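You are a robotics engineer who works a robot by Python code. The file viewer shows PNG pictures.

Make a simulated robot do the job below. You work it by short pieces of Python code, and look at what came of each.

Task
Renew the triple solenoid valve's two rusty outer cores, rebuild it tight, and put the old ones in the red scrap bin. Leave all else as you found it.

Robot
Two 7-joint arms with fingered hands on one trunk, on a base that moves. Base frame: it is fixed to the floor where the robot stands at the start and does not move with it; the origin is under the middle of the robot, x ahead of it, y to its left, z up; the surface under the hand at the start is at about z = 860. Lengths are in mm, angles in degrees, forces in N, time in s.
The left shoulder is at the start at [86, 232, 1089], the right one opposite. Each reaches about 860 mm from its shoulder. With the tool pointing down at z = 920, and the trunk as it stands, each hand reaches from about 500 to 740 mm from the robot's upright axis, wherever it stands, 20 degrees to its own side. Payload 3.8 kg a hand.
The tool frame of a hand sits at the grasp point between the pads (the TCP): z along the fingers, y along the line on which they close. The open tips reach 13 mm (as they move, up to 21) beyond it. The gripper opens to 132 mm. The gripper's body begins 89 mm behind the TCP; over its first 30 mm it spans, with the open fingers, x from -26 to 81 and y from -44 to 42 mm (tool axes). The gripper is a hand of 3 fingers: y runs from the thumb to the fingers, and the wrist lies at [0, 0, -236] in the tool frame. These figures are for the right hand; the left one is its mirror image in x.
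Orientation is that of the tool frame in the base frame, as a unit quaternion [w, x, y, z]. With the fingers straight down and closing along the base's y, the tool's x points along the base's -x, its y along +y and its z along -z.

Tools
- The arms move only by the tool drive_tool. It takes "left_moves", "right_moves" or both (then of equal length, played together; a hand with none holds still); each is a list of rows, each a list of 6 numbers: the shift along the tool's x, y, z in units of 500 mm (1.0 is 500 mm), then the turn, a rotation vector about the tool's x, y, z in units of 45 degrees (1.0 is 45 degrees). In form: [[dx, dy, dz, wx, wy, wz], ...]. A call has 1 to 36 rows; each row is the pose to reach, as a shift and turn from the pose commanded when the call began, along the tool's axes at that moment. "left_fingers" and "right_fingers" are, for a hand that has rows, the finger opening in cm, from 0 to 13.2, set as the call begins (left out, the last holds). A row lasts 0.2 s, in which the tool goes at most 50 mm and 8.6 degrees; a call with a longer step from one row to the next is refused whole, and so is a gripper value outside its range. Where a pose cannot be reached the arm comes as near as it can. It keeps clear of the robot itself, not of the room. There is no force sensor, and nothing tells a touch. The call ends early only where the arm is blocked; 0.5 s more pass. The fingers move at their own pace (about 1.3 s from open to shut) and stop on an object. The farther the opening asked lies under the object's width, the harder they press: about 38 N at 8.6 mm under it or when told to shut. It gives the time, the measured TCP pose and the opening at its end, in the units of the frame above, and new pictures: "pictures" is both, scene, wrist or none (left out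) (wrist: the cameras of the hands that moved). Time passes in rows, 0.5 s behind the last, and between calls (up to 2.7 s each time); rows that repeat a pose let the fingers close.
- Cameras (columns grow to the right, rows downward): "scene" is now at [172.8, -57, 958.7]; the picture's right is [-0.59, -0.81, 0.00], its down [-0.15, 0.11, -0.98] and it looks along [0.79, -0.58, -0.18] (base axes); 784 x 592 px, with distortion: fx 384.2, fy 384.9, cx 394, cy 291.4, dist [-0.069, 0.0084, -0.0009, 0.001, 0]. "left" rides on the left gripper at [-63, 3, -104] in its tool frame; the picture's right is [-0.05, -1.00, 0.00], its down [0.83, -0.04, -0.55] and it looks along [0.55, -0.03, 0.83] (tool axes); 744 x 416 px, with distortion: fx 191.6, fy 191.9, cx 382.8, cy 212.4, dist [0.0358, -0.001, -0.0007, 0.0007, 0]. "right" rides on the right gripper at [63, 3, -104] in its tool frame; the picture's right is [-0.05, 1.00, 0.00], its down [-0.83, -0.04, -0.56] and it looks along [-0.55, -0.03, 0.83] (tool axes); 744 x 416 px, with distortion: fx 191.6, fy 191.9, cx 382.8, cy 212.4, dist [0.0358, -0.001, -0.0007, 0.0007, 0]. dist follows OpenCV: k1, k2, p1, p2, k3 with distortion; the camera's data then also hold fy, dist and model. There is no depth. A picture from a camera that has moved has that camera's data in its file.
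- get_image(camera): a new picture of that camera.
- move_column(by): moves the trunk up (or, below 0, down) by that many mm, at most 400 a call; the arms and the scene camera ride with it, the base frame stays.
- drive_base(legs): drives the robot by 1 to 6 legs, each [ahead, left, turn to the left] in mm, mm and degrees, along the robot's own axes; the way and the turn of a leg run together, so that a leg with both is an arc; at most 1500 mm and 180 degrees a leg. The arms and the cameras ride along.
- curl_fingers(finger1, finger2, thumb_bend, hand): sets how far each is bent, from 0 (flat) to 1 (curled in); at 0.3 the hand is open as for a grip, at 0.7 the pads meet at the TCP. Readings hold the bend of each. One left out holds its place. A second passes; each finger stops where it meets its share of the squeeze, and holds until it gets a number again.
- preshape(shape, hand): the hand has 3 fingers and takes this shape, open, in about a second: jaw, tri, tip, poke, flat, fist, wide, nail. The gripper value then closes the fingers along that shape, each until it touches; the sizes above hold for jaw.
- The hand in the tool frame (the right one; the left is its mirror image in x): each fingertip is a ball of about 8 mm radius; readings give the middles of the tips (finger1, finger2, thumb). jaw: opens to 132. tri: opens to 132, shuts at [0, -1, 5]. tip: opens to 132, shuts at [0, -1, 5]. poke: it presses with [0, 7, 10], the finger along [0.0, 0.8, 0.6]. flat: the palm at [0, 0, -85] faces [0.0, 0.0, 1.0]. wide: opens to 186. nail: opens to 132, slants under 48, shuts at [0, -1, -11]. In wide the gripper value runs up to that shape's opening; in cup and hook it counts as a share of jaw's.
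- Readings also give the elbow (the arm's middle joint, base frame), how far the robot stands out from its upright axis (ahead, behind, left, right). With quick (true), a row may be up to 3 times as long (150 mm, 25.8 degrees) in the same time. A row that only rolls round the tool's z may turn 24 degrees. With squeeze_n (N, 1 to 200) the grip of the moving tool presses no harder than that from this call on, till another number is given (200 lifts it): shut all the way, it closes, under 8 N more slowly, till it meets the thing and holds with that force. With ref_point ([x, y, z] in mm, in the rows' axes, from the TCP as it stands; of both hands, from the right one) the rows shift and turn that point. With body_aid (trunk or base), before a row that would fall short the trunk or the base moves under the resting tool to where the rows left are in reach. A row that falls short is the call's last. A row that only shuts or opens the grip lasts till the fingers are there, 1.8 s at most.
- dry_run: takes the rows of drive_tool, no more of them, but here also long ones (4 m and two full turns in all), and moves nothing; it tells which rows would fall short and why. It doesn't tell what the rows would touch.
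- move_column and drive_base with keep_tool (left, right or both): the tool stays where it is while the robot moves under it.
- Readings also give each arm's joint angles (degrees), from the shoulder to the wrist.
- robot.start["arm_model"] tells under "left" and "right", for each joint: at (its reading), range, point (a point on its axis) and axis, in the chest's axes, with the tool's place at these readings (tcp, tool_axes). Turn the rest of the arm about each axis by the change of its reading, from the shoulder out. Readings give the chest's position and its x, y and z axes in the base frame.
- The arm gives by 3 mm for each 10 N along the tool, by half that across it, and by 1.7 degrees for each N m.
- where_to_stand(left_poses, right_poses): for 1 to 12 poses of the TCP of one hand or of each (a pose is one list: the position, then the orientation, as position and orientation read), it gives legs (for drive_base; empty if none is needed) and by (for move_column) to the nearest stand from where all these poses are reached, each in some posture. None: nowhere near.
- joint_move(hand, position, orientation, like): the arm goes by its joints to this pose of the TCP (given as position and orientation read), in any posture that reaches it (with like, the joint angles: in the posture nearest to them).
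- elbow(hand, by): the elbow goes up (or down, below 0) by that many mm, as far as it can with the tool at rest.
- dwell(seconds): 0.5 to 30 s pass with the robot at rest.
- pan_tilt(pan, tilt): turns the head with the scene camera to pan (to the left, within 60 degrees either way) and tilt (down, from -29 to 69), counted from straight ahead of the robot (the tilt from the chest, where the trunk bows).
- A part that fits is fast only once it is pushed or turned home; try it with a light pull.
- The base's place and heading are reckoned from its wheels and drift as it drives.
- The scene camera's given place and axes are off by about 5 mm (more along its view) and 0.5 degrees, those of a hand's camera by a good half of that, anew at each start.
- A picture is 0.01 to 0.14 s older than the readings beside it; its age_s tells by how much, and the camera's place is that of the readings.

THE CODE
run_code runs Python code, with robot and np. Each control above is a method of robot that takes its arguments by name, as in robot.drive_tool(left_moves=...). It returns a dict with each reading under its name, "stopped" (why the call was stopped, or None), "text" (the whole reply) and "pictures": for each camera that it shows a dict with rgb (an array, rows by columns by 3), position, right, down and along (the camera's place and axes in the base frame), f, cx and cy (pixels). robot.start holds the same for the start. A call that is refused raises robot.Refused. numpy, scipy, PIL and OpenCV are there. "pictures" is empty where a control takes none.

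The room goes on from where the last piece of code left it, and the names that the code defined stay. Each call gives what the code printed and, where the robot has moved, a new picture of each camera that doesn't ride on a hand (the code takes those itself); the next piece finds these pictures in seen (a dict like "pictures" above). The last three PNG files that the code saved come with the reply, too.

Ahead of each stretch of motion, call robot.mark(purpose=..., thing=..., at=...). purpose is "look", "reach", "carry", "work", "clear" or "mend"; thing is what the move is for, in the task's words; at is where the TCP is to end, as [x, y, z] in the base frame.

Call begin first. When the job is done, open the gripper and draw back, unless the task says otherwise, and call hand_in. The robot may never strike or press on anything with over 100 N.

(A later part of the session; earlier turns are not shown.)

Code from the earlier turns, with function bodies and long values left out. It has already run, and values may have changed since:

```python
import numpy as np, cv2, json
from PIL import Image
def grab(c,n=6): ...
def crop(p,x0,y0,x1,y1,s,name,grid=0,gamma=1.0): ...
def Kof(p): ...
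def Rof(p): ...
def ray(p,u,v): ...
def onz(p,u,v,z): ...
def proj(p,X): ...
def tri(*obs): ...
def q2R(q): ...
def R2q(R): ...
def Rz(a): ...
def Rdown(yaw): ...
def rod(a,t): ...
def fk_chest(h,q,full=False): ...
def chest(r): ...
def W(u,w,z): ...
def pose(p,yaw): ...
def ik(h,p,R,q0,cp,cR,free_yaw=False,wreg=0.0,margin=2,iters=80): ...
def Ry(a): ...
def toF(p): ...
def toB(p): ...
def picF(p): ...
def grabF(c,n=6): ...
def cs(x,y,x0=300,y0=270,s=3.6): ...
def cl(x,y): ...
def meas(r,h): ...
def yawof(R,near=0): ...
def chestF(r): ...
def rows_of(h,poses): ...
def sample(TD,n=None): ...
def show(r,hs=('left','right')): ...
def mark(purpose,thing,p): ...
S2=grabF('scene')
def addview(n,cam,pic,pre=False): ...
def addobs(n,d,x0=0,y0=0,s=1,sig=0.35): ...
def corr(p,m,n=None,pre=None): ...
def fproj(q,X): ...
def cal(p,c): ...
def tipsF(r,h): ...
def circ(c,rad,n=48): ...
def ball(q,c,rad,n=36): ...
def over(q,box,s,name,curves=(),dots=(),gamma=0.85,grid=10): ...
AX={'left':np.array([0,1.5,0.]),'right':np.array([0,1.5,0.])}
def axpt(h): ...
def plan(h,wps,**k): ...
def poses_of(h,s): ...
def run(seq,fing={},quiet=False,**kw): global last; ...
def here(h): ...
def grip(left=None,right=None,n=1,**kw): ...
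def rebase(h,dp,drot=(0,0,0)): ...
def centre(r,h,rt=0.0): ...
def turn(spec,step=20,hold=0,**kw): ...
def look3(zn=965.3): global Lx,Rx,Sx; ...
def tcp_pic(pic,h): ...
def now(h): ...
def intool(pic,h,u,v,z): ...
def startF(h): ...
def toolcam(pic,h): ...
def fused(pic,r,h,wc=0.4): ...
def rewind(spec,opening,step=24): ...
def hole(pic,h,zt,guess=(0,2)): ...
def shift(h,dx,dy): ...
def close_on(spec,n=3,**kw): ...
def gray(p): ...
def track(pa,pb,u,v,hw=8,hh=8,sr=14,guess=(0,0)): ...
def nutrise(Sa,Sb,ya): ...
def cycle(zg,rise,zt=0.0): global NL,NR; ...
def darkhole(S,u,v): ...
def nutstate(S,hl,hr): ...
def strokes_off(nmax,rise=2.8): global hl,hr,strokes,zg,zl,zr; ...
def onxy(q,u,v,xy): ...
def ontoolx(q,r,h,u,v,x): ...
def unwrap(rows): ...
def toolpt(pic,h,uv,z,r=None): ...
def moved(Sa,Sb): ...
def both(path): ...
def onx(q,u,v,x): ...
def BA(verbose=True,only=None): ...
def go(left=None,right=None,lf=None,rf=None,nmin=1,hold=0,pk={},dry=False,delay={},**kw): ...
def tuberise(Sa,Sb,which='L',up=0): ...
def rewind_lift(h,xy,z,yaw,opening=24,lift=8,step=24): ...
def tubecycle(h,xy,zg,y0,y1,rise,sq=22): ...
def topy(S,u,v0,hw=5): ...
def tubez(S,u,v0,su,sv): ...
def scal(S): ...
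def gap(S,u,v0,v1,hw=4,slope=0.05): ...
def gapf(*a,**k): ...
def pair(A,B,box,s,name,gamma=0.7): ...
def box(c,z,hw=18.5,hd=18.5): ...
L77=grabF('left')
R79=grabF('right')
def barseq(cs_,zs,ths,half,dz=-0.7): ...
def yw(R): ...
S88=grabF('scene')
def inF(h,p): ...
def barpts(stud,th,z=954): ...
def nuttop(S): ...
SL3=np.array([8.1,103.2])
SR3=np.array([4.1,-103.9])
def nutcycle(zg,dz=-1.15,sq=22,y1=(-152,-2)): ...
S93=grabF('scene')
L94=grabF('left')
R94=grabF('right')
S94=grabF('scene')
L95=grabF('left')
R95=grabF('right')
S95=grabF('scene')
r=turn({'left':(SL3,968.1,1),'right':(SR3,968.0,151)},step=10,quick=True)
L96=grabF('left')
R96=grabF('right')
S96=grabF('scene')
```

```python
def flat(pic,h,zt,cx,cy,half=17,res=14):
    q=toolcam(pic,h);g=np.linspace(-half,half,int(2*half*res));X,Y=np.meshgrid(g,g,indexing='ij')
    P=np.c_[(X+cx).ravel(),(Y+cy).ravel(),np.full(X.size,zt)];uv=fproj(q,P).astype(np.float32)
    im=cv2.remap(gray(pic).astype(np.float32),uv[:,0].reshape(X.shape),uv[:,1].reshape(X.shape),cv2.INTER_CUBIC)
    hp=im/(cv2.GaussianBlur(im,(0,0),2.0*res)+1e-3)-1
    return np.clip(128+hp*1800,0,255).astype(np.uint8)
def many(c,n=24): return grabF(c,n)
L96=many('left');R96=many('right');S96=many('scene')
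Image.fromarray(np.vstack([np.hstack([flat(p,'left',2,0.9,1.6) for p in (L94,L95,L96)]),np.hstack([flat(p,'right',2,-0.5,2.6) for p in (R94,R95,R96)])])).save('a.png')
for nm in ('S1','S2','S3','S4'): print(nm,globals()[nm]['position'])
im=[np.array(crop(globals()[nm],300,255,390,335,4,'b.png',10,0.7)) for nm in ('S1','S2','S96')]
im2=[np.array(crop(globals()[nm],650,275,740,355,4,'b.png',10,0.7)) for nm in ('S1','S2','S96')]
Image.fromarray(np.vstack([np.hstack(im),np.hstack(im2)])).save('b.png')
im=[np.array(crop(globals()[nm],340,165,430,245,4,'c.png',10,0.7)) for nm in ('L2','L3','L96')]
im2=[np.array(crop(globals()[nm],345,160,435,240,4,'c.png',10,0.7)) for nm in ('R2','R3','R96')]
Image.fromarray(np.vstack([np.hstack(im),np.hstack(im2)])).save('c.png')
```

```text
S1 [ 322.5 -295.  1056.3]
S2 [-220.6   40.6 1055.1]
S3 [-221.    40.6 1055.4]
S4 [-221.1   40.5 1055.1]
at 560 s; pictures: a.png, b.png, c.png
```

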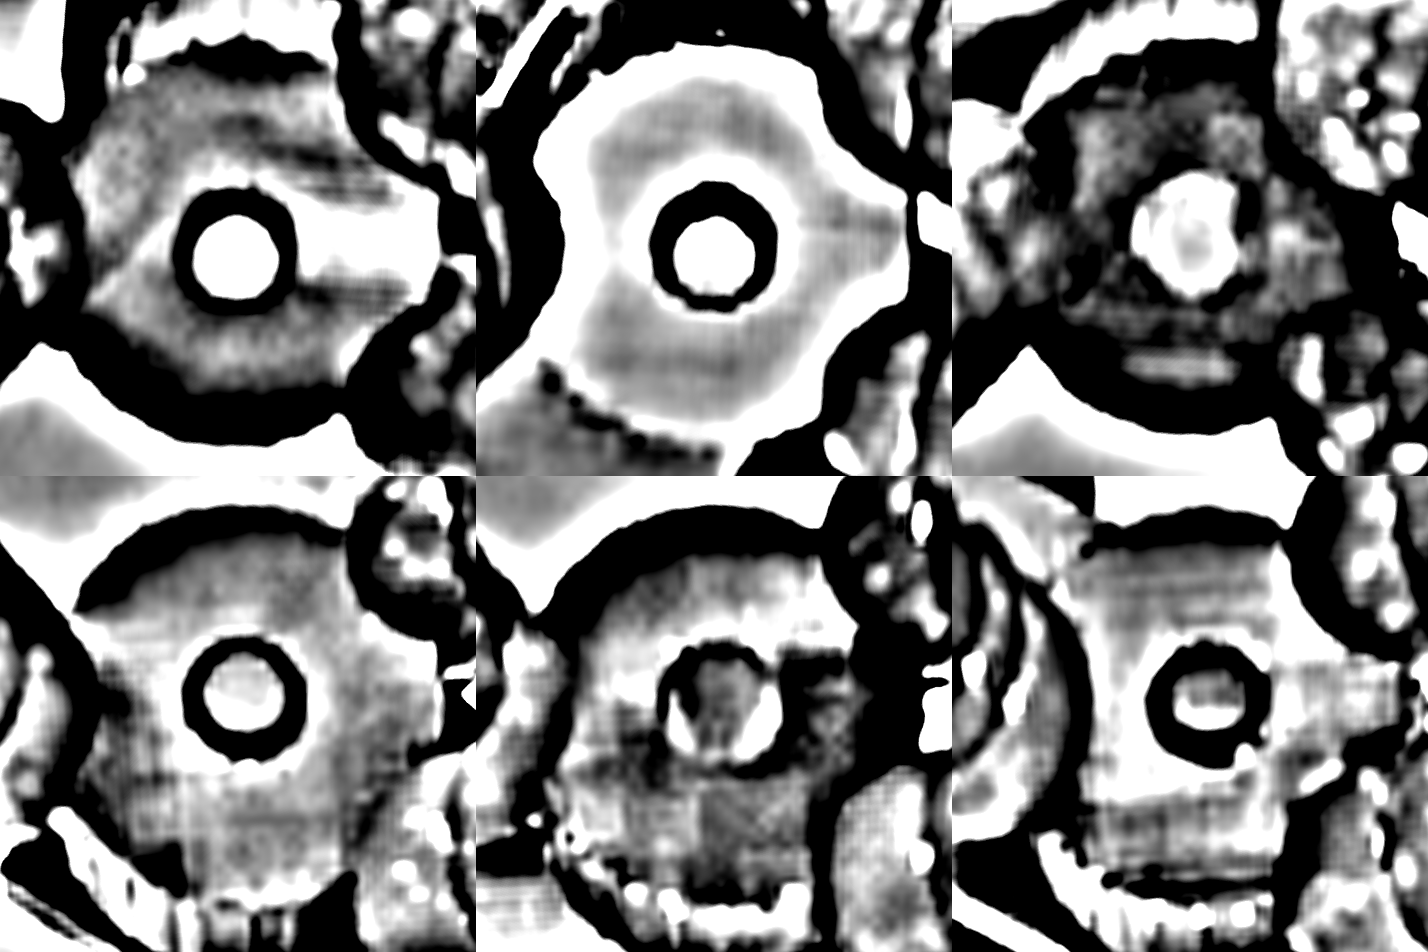

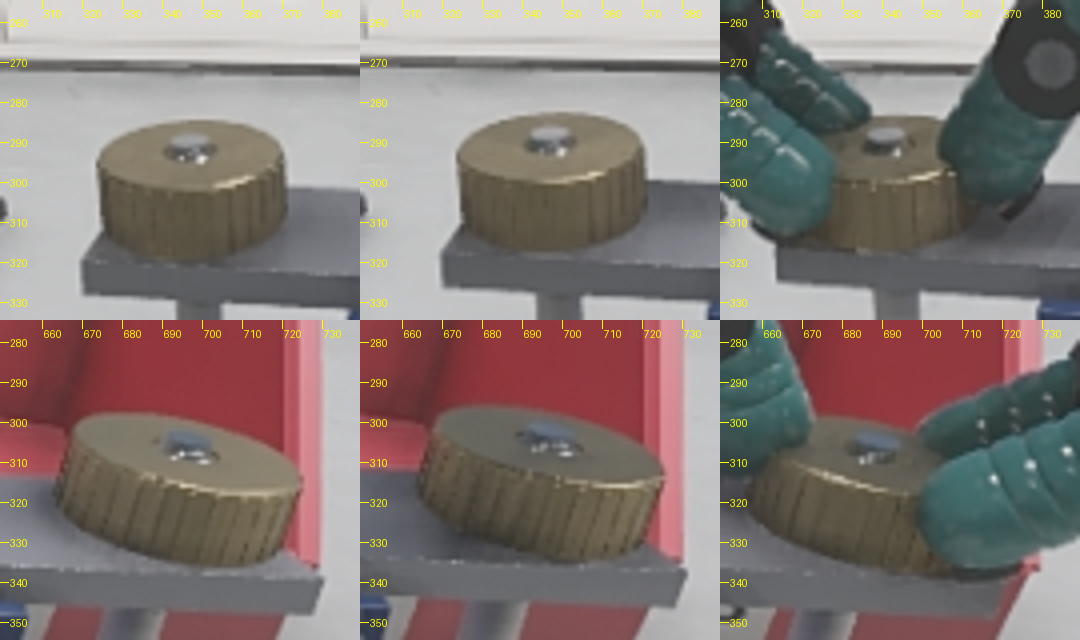

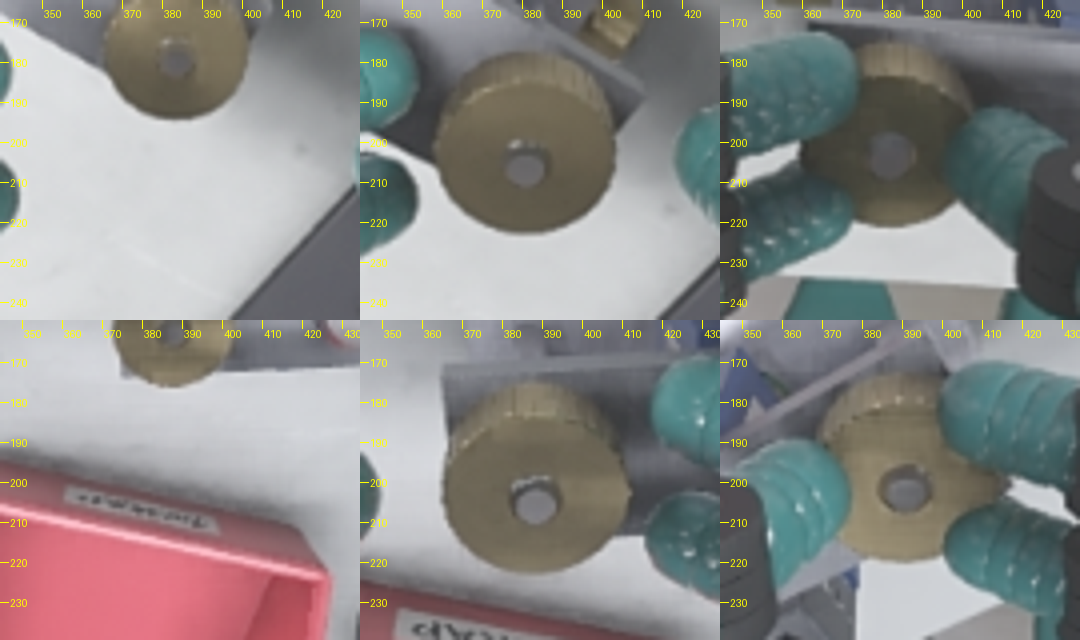

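```python
r=turn({'left':(SL3,967.7,-16),'right':(SR3,967.6,134)},step=6);print(centre(r,'left',0.5),centre(r,'right',0.5))
L97=many('left');R97=many('right');S97=many('scene')
pair(L97,R97,(335,160,435,240),5.5,'a.png');print(moved(S96,S97))
pair(S96,S97,(318,278,368,322),11,'b.png',0.6);pair(S96,S97,(652,295,712,345),9,'c.png',0.6)
```

```text
left pos [  6.2 102.4 966.6] err [-1.3  1.7 -1.1] yaw -16.0 rot err [ 0.5  0.2 -0. ] w 19.5 tips [[-12.5, 14.9, 3.6], [12.0, 14.6, 4.0], [-0.4, -14.7, 1.9]] q [100.0, 49.0, -77.0, 106.0, -84.0, 86.0, -28.0]
right pos [   6.7 -101.2  967. ] err [ 1.3  1.5 -0.6] yaw 134.1 rot err [0.1 0.4 0.1] w 19.0 tips [[11.6, 14.9, 4.6], [-12.2, 15.9, 4.5], [0.0, -14.8, 2.4]] q [93.0, 57.0, -71.0, 110.0, -86.0, 90.0, 28.0]
(array([-0.4,  2.9,  3.2]), array([  7.4, 105.1, 963.4]), np.float64(17.1)) (array([-0.8,  2.9,  3.8]), array([   4. , -102.6,  963.2]), np.float64(17.3))
{'peg1': (array([0. , 0.2]), 0.99), 'port1': (array([0. , 0.2]), 0.99), 'port3': (array([0.2, 0.2]), 0.99)}
at 561 s; pictures: scene, a.png, b.png, c.png
```

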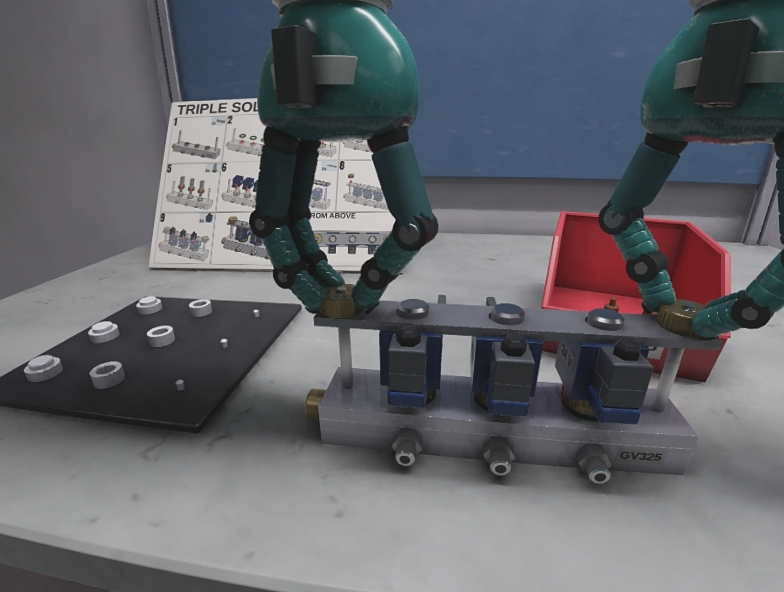

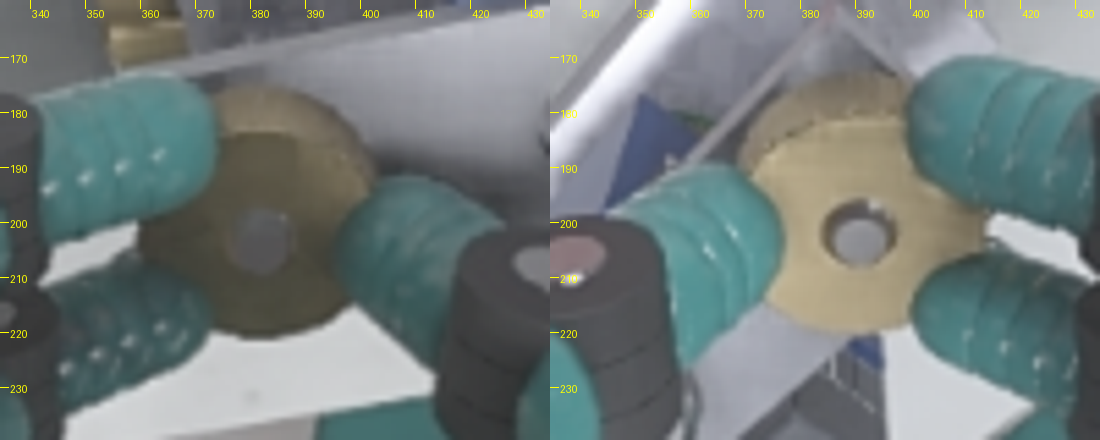

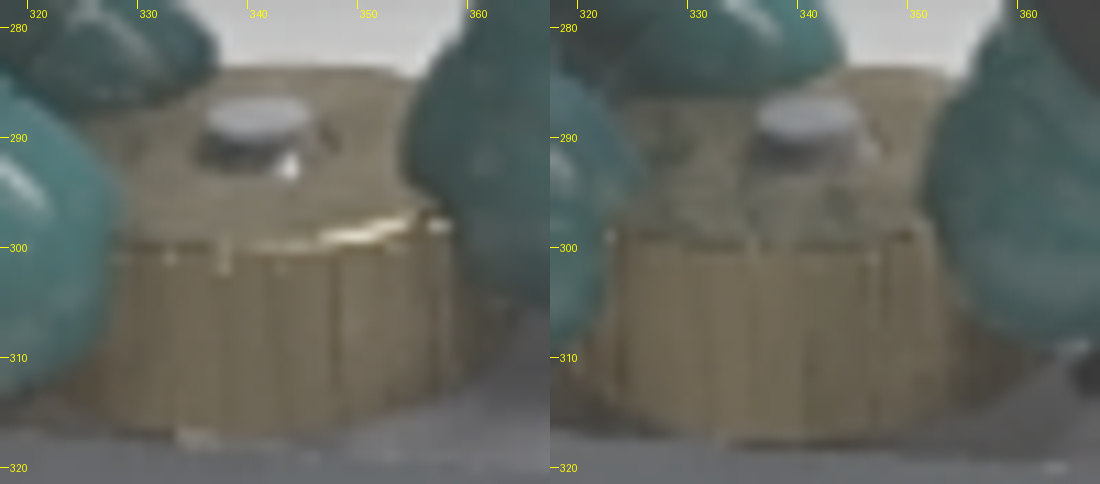

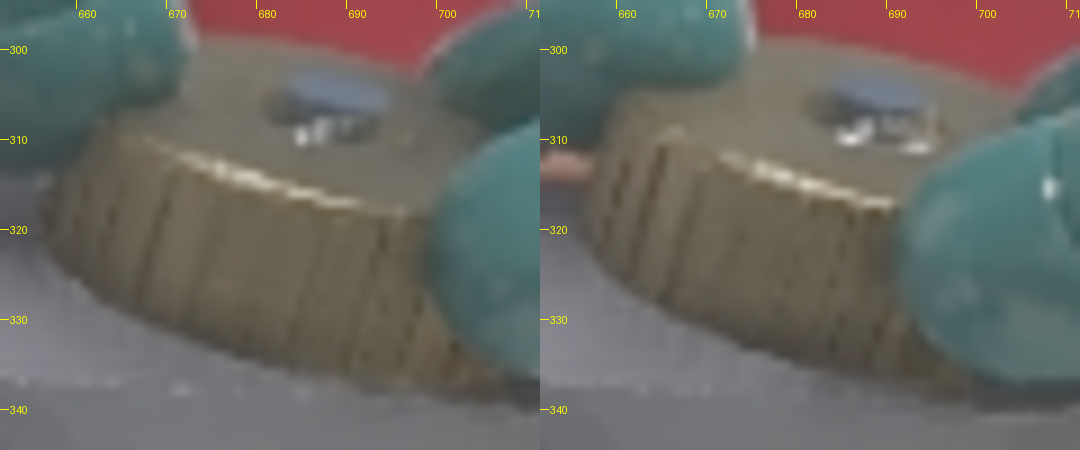

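```python
r=turn({'left':(SL3,967.6,-43),'right':(SR3,967.5,107)},step=7);print(centre(r,'left',0.5),centre(r,'right',0.5))
L98=many('left');R98=many('right');S98=many('scene')
pair(L98,R98,(335,160,435,240),5.5,'a.png');print(moved(S97,S98))
pair(S97,S98,(314,278,368,322),10,'b.png',0.6);pair(S97,S98,(652,295,722,345),8,'c.png',0.6)
```

```text
left pos [  5.  102.6 967.4] err [-1.4  1.3 -0.2] yaw -42.5 rot err [ 0.3 -0.2  0.5] w 19.3 tips [[-12.2, 15.7, 4.4], [12.0, 14.6, 4.0], [-0.4, -14.7, 1.9]] q [99.0, 49.0, -76.0, 106.0, -85.0, 87.0, -54.0]
right pos [   6.  -102.8  966.8] err [ 0.2  0.5 -0.7] yaw 107.4 rot err [-0.3  0.2  0.4] w 19.4 tips [[11.6, 14.9, 4.6], [-12.2, 15.9, 4.5], [0.0, -14.8, 2.4]] q [94.0, 57.0, -71.0, 110.0, -86.0, 90.0, 56.0]
(array([-0.7,  3. ,  3.4]), array([  7.6, 104.4, 964. ]), np.float64(17.2)) (array([-0.8,  2.9,  3.8]), array([   3. , -102.9,  963. ]), np.float64(17.3))
{'peg1': (array([0., 0.]), 0.99), 'port1': (array([-0.6, -0.4]), 0.98), 'port3': (array([-0.4,  0.4]), 0.99)}
at 563 s; pictures: scene, a.png, b.png, c.png
```

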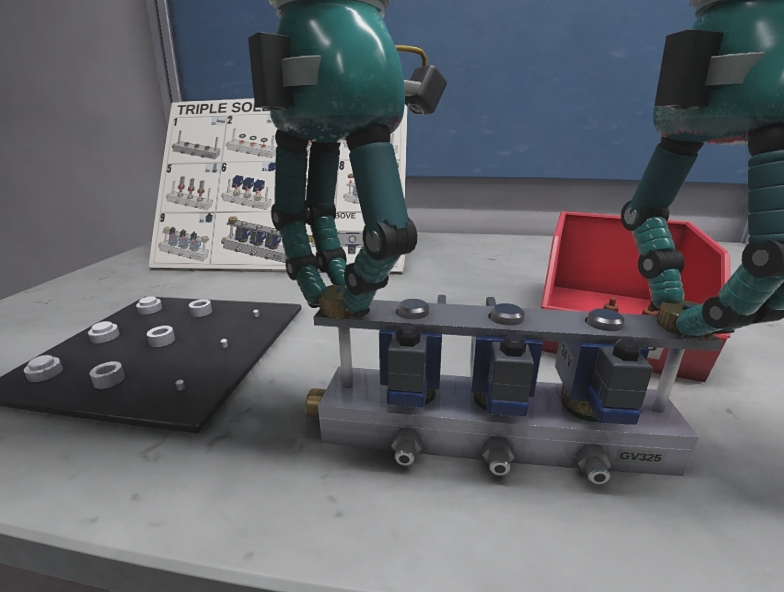

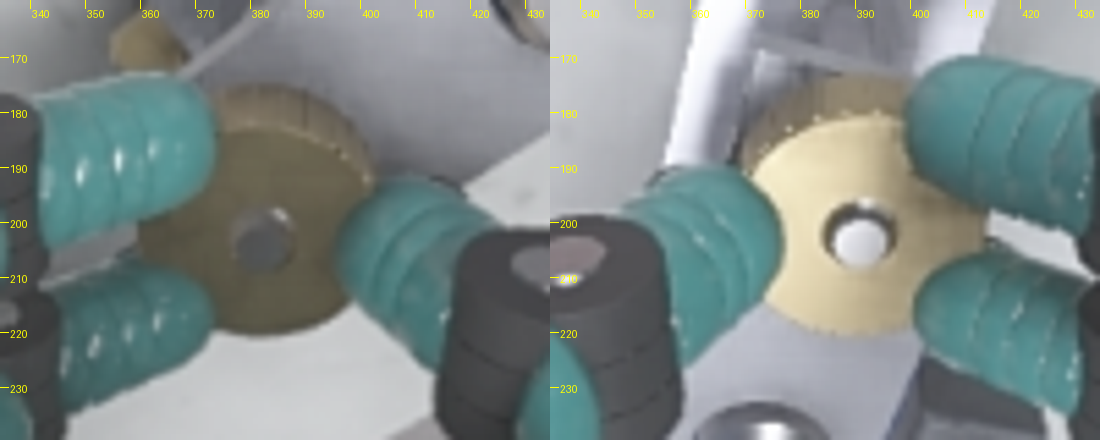

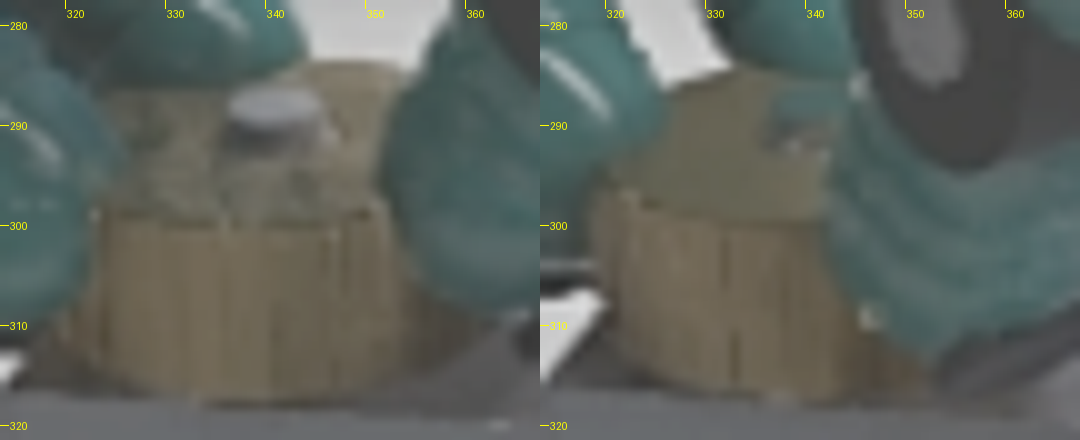

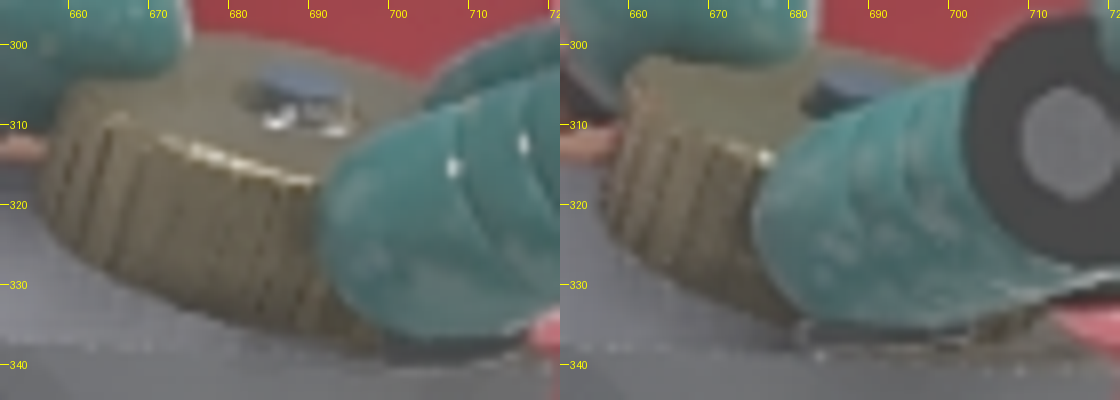

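```python
r=turn({'left':(SL3,967.6,-63),'right':(SR3,967.5,87)},step=6);print(centre(r,'left',0.5),centre(r,'right',0.5))
L99=many('left');R99=many('right');S99=many('scene')
pair(L99,R99,(335,160,435,240),5.5,'a.png');print(moved(S98,S99))
pair(S98,S99,(314,278,368,322),10,'b.png',0.6);pair(S98,S99,(652,295,722,345),8,'c.png',0.6)
```

```text
left pos [  5.6 103.4 966.7] err [-0.3  1.4 -0.9] yaw -62.3 rot err [ 0.6 -0.1  0.7] w 19.5 tips [[-12.2, 15.7, 4.4], [12.3, 15.1, 4.5], [-0.4, -14.7, 1.9]] q [99.0, 49.0, -76.0, 107.0, -85.0, 87.0, -74.0]
right pos [   6.1 -105.1  968.1] err [ 0.2 -1.1  0.6] yaw 87.7 rot err [-0.4  0.9  0.7] w 17.9 tips [[11.4, 14.5, 3.9], [-12.2, 15.9, 4.5], [-0.3, -14.7, 3.2]] q [95.0, 57.0, -72.0, 110.0, -85.0, 89.0, 75.0]
(array([-0.3,  3.1,  3.6]), array([  8.5, 104.7, 963.1]), np.float64(17.3)) (array([-1.1,  2.9,  3.9]), array([   3.2, -103.9,  964.3]), np.float64(17.1))
{'peg1': (array([ 0.2, -1. ]), 0.99), 'port1': (array([ 0.2, -1.2]), 0.99), 'port3': (array([ 0.4, -1.2]), 0.99)}
at 564 s; pictures: scene, a.png, b.png, c.png
```

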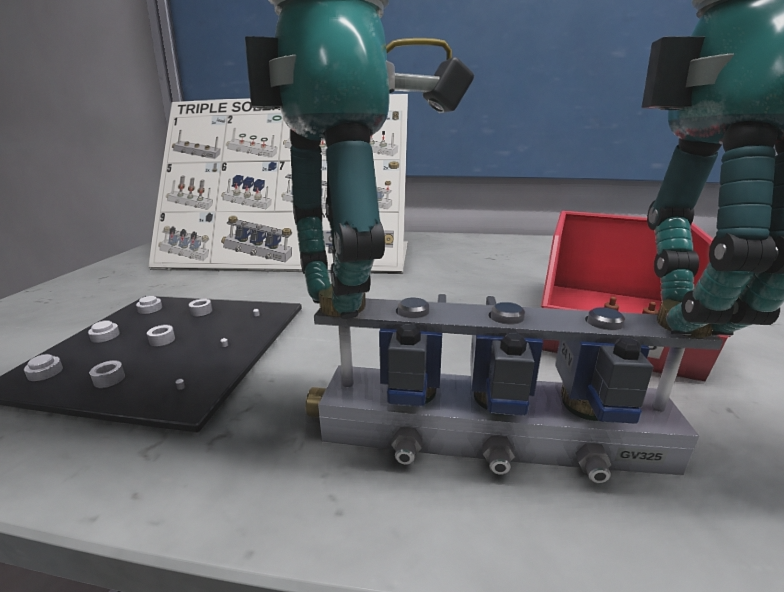

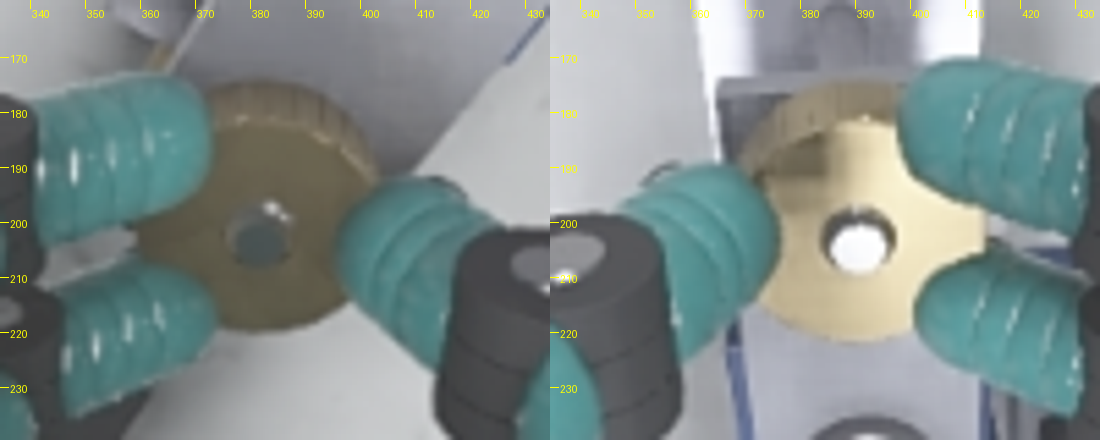

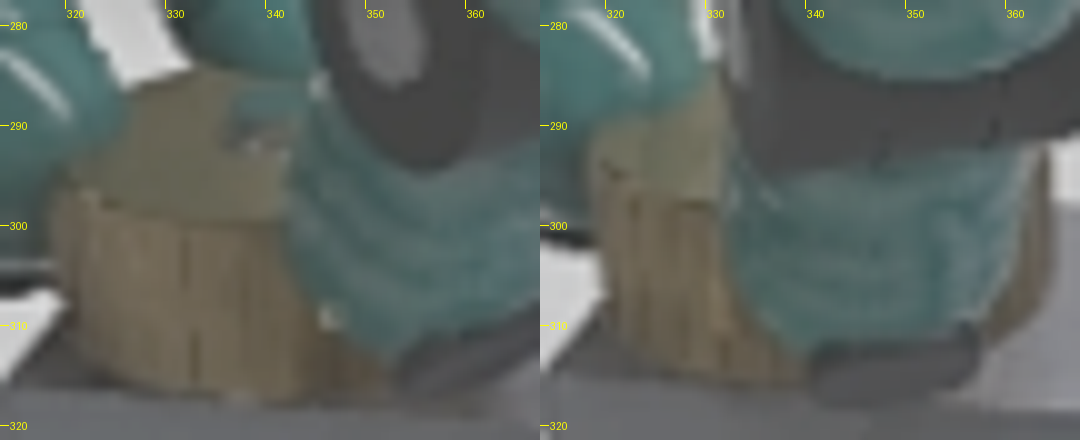

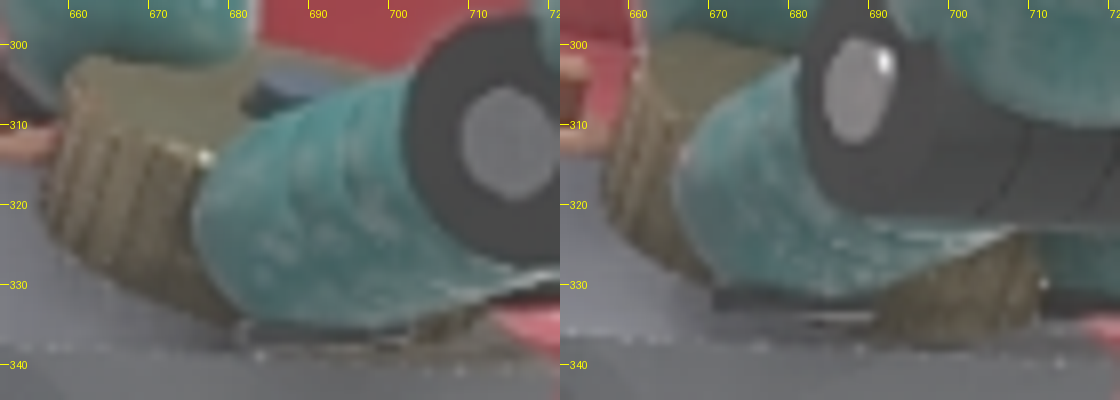

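```python
r=turn({'left':(SL3,967.6,-83),'right':(SR3,967.5,67)},step=6);print(centre(r,'left',0.5),centre(r,'right',0.5))
L100=many('left');R100=many('right');S100=many('scene')
print(moved(S99,S100))
Image.fromarray(np.vstack([np.hstack([np.array(crop(p,355,168,410,215,7,'a.png',10,0.7)) for p in (L98,L99,L100)]),np.hstack([np.array(crop(p,362,166,417,213,7,'a.png',10,0.7)) for p in (R98,R99,R100)])])).save('a.png')
pair(S99,S100,(314,278,368,322),10,'b.png',0.6);pair(S99,S100,(652,295,722,345),8,'c.png',0.6)
```

```text
left pos [  5.4 106.  967. ] err [-0.2  3.2 -0.6] yaw -82.0 rot err [1. 0. 1.] w 18.9 tips [[-11.6, 17.0, 4.1], [11.8, 13.0, 4.7], [-0.4, -14.7, 1.9]] q [98.0, 49.0, -75.0, 106.0, -85.0, 88.0, -94.0]
right pos [   4.5 -104.9  967.2] err [-1.3 -0.3 -0.3] yaw 67.9 rot err [-0.5  0.6  0.9] w 17.5 tips [[12.0, 12.5, 4.3], [-12.2, 15.9, 4.5], [-0.4, -15.9, 3.3]] q [95.0, 57.0, -72.0, 110.0, -85.0, 89.0, 95.0]
(array([-2. ,  2.8,  3.6]), array([  8.5, 104.5, 963.4]), np.float64(17.1)) (array([-1.8,  1.9,  4. ]), array([   3.4, -102.5,  963.2]), np.float64(17.4))
{'peg1': (array([0., 0.]), 0.97), 'port1': (array([ 0. , -0.8]), 0.99), 'port3': (array([-0.4,  0. ]), 0.99)}
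at 565 s; pictures: scene, a.png, b.png, c.png
```

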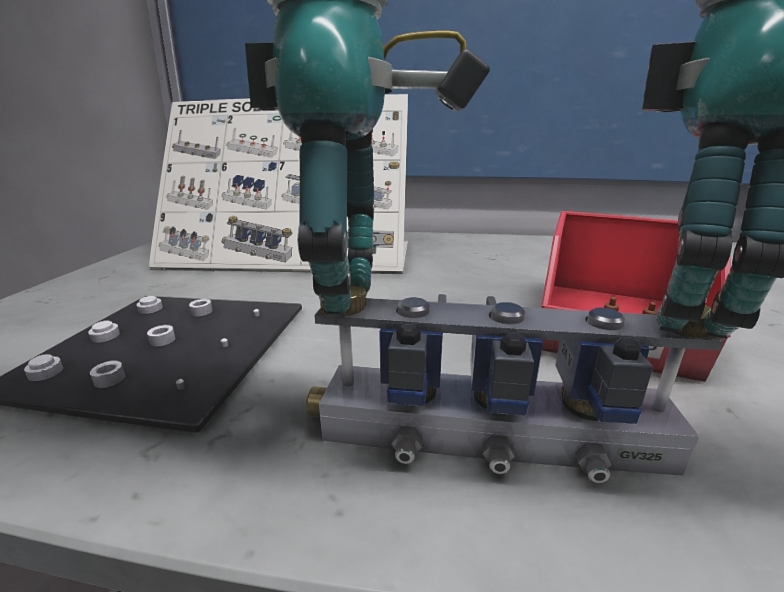

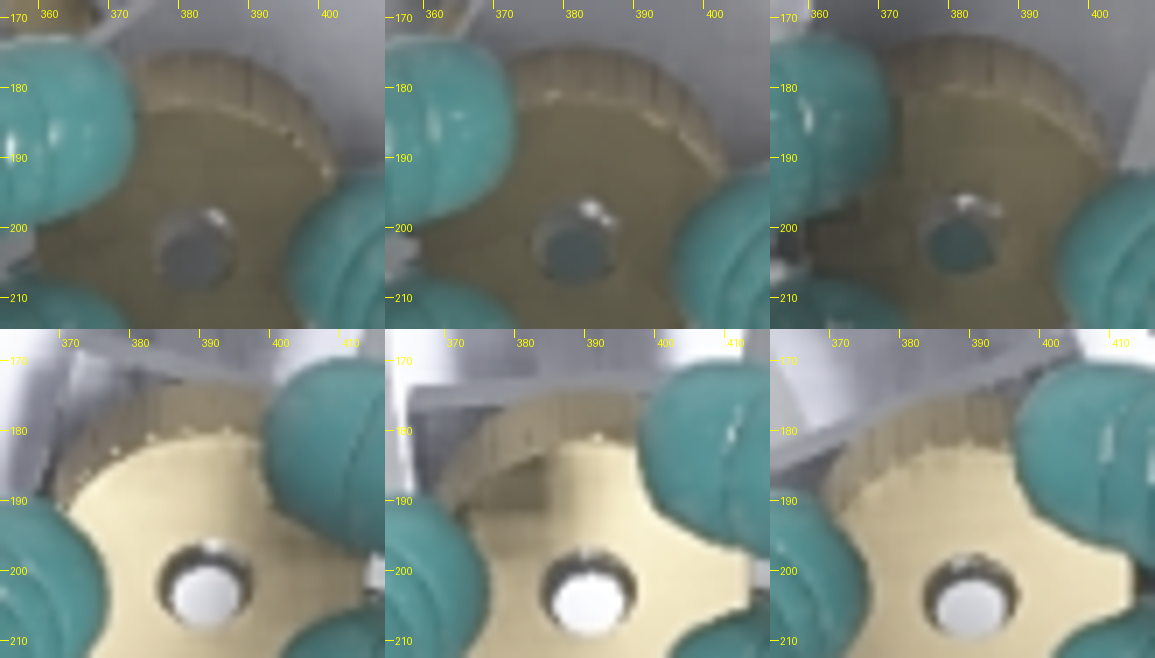

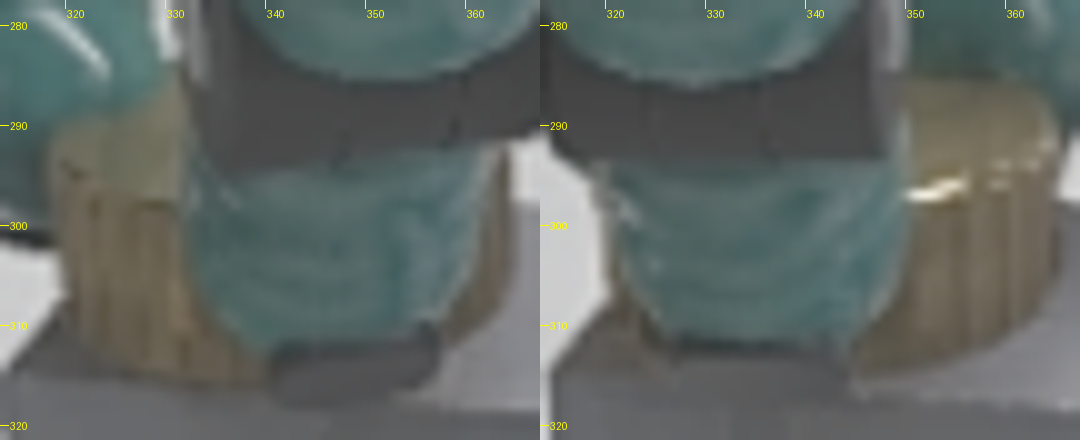

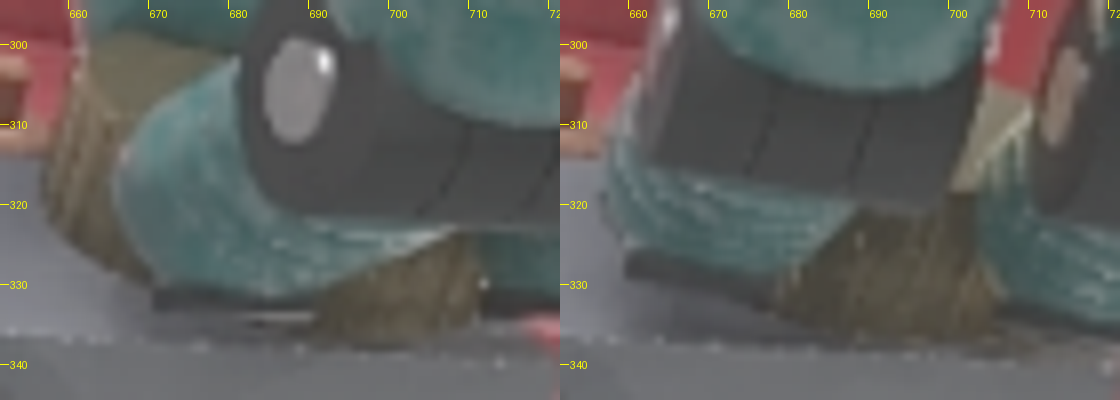

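```python
q7=toolcam(L77,'left');print('cap - tube, left',onz(q7,417,214,-14)-onz(q7,368,217,-15))
r9=toolcam(R79,'right');print('cap - tube, right',onz(r9,355.5,213,-14.5)-onz(r9,407.3,214,-15.4))
AX['left']=np.zeros(3);AX['right']=np.zeros(3);a=here('left');b=here('right')
P1=np.array([-22.5,58.0])
wl=[(a[0],a[1],995,a[3]),(*P1,1000,-90)]
wr=[(b[0],b[1],1000,b[3]),(-20,-260,1040,60)]
mark('clear','the two thumb nuts',[*P1,1000])
r=go(left=wl,right=wr,lf=42,rf=42,pk=dict(blend=14),delay={'left':2,'right':2})
r=robot.preshape(shape='poke',hand='left');last=r;show(r,['left'])
L101=many('left');S101=many('scene')
crop(L101,280,90,490,290,4.5,'a.png',20,0.8);crop(S101,300,230,740,440,2.8,'b.png',20,0.7)
```

```text
cap - tube, left [ -2.8 -27.5   1. ]
cap - tube, right [  1.4 -28.1   0.9]
left pos [-23.4  58.6 998.8] err [-0.9  0.6 -1.2] yaw -89.7 rot err [0.6 0.  0.3] w 41.7 tips [[-12.0, 28.0, 5.3], [12.5, 28.8, 4.9], [-0.1, -28.6, 4.1]] q [103.0, 44.0, -72.0, 107.0, -82.0, 91.0, -94.0]
right pos [ -18.8 -258.9 1040.5] err [1.2 1.1 0.5] yaw 60.0 rot err [ 0.1 -0.1  0. ] w 43.0 tips [[12.1, 29.1, 4.5], [-12.1, 29.4, 5.6], [0.4, -29.5, 4.0]] q [94.0, 85.0, -67.0, 116.0, -75.0, 93.0, 83.0]
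left pos [-23.5  58.5 999.1] err [-1.   0.5 -0.9] yaw -89.7 rot err [0.6 0.  0.3] w 0.3 tips [[-11.6, 17.1, -18.9], [11.1, 15.9, -18.7], [-0.5, 26.8, -14.2]] q [103.0, 44.0, -72.0, 107.0, -82.0, 91.0, -94.0]
at 571 s; pictures: scene, a.png, b.png
```

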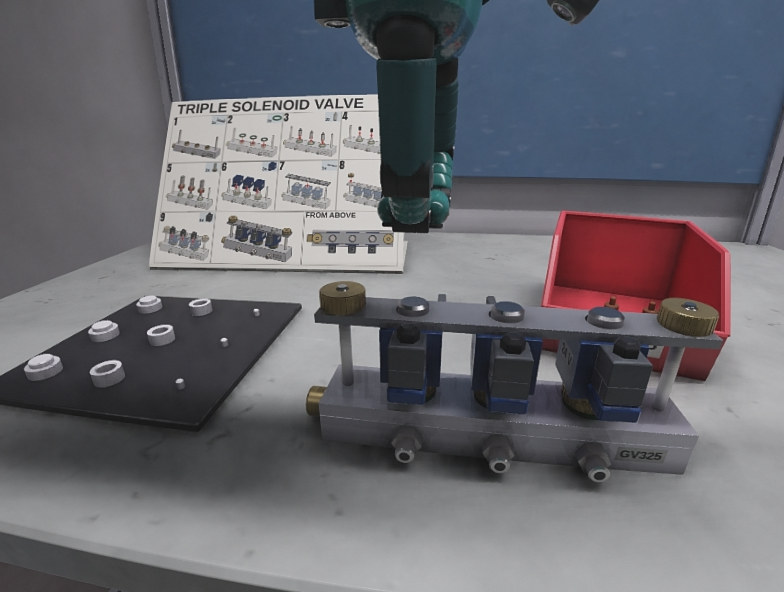

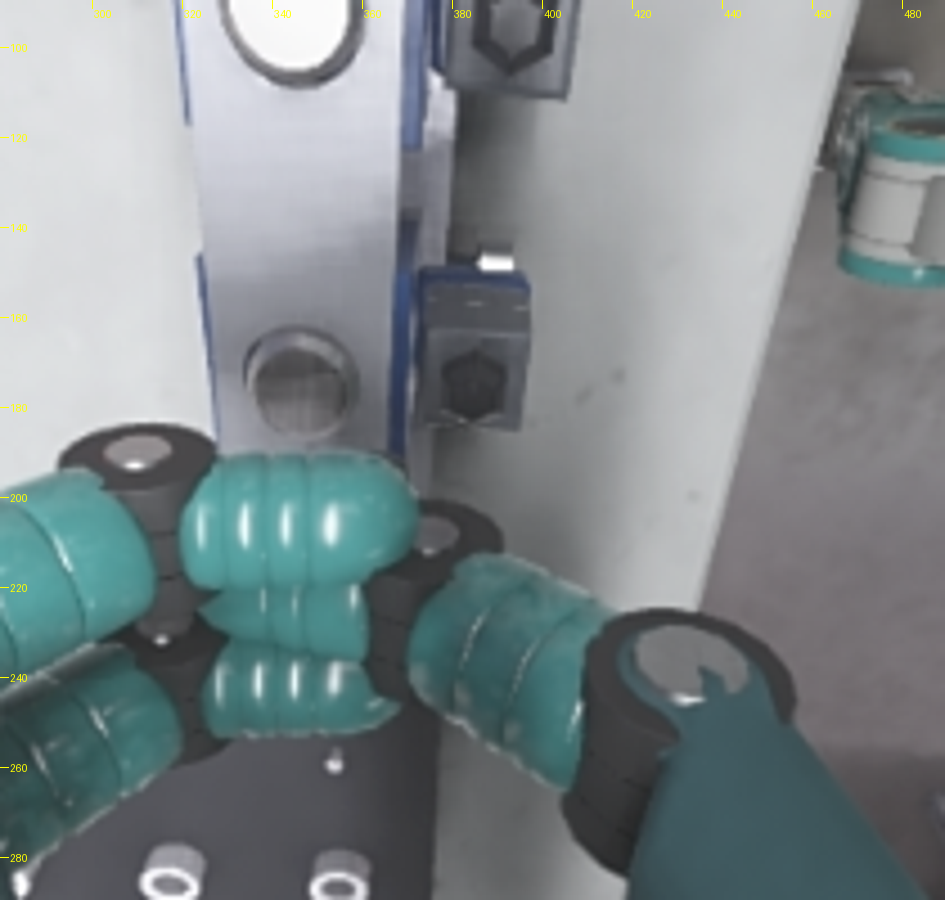

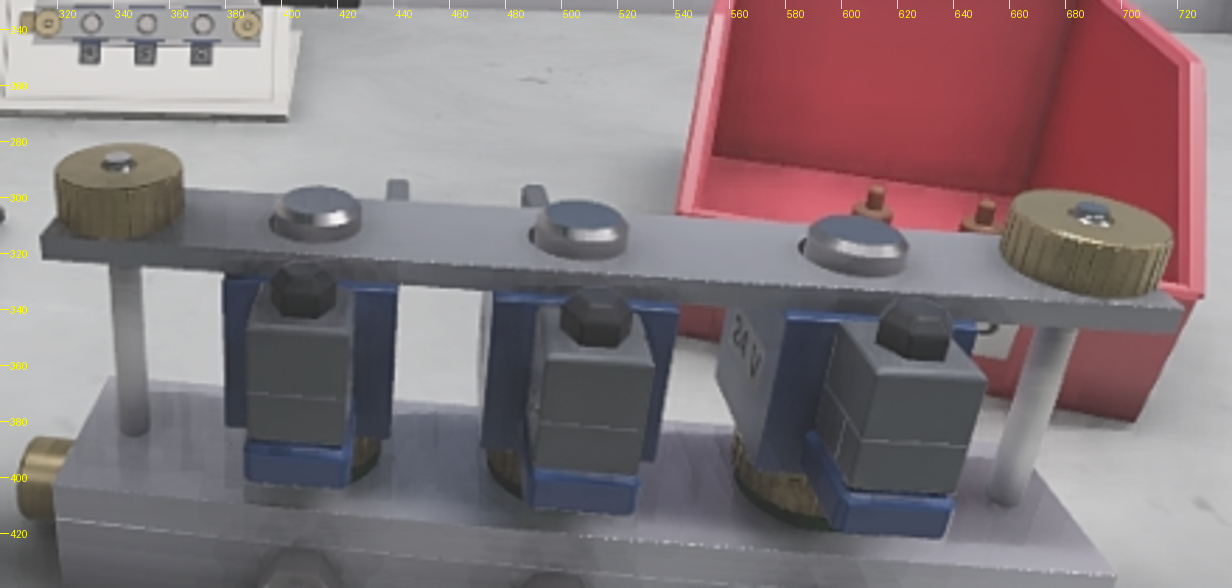

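```python
print(r['text'][:1500]);print(r['left_bend'],r['left_shape'])
qq=toolcam(L101,'left');zt=999.2
c=onz(qq,384.8,177.0,zt-958.5);t=onz(qq,346.5,178.5,zt-959.4);print('cap',c,'tube',t, inF('left',c))
q=scal(S101);print(q.get('n'))
for nm,uv,X in (('cap1',(407.8,326.5),-22),('cap2',(512.3,335.5),-23.3),('cap3',(626.5,339.5),-24.6)):
    o,d=ray(q,*uv);print(nm,o+d*(X-o[0])/d[0])
crop(S2,370,290,680,440,4,'a.png',20,0.7);crop(S101,365,288,675,438,4,'b.png',20,0.7)
```

```text
clock: 571.1
left_position: [515.8, -337.8, 999.1]
left_orientation: [-0.003, 0.806, 0.592, 0.004]
left_gripper_width: 0.3
left_shape: poke
left_bend: [0.73, 0.73, 1.0]
left_fingertips: [[-11.6, 17.1, -18.9], [11.1, 15.9, -18.7], [-0.5, 26.8, -14.2]]
left_joint angles: [102.8, 43.5, -72.2, 107.3, -81.8, 90.8, -93.6]
left_elbow: [557.4, -45.0, 1228.2]
right_position: [423.7, -641.6, 1040.6]
right_orientation: [0.001, -0.361, 0.933, 0.0]
right_gripper_width: 43.0
right_shape: jaw
right_bend: [0.57, 0.58, 0.57]
right_fingertips: [[12.1, 29.1, 4.5], [-12.1, 29.4, 5.6], [0.4, -29.5, 4.0]]
right_joint angles: [93.9, 85.1, -66.6, 115.9, -74.8, 92.6, 82.9]
right_elbow: [163.0, -790.3, 1254.9]
trunk travel left (down, up): [-465.0, 17.0]
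robot x, y, heading: [128.0, -245.7, -18.1]
stands out: [472.0, 280.0, 379.0, 577.0]
chest position: [121.9, -243.9, 1168.5]
chest axes: [[0.9308, -0.3037, -0.2035], [0.3102, 0.9507, 0.0], [0.1935, -0.0631, 0.9791]]
head pan, tilt: [8.0, 22.1]
[0.73, 0.73, 1.0] poke
cap [-0.9 -0.2 40.7] tube [ 1.6 30.4 39.8] [-22.7  57.1 959.3]
7
cap1 [-22.   58.7 957.5]
cap2 [-23.3   1.7 956. ]
cap3 [-24.6 -57.5 957.7]
at 571 s; pictures: a.png, b.png
```

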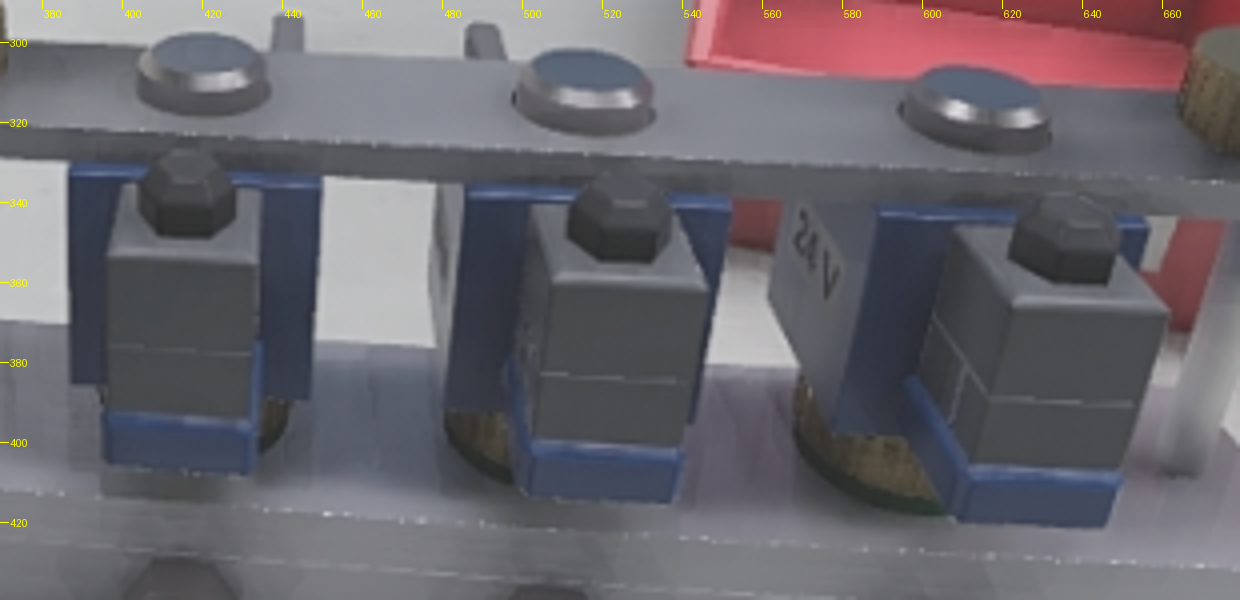

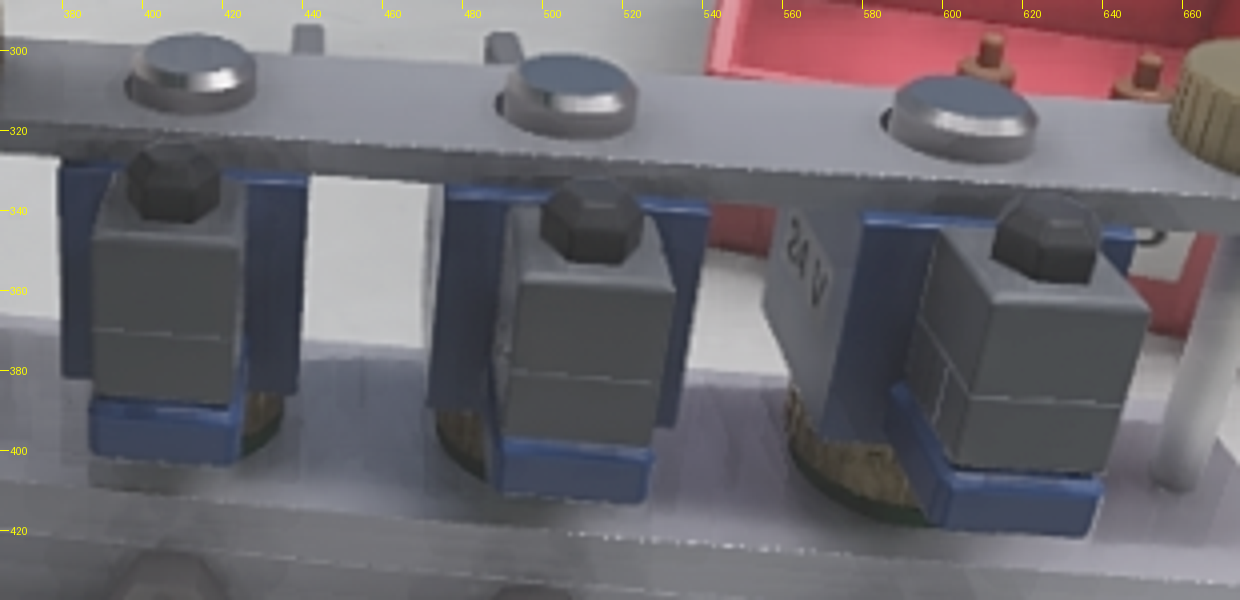

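```python
P1=np.array([-22.8,57.6])
mark('reach','left plug',[*P1,972])
r=run({'left':np.array([[*P1,z,-90] for z in (998,994,990,986,983,982)])},{'left':132})
print(r['left_bend'],r['left_shape'])
L102=many('left',8);S102=many('scene',8)
crop(L102,280,110,490,310,4.5,'a.png',20,0.8);crop(S102,340,200,500,420,4,'b.png',20,0.7)
```

```text
left pos [-25.1  58.6 980.8] err [-2.3  1.  -1.2] yaw -89.7 rot err [0.6 0.  0.3] w 0.3 tips [[-11.6, 17.1, -18.9], [11.1, 15.9, -18.7], [-0.1, 26.7, -15.2]] q [101.0, 43.0, -73.0, 108.0, -84.0, 90.0, -93.0]
[0.73, 0.73, 1.0] poke
at 573 s; pictures: scene, a.png, b.png
```

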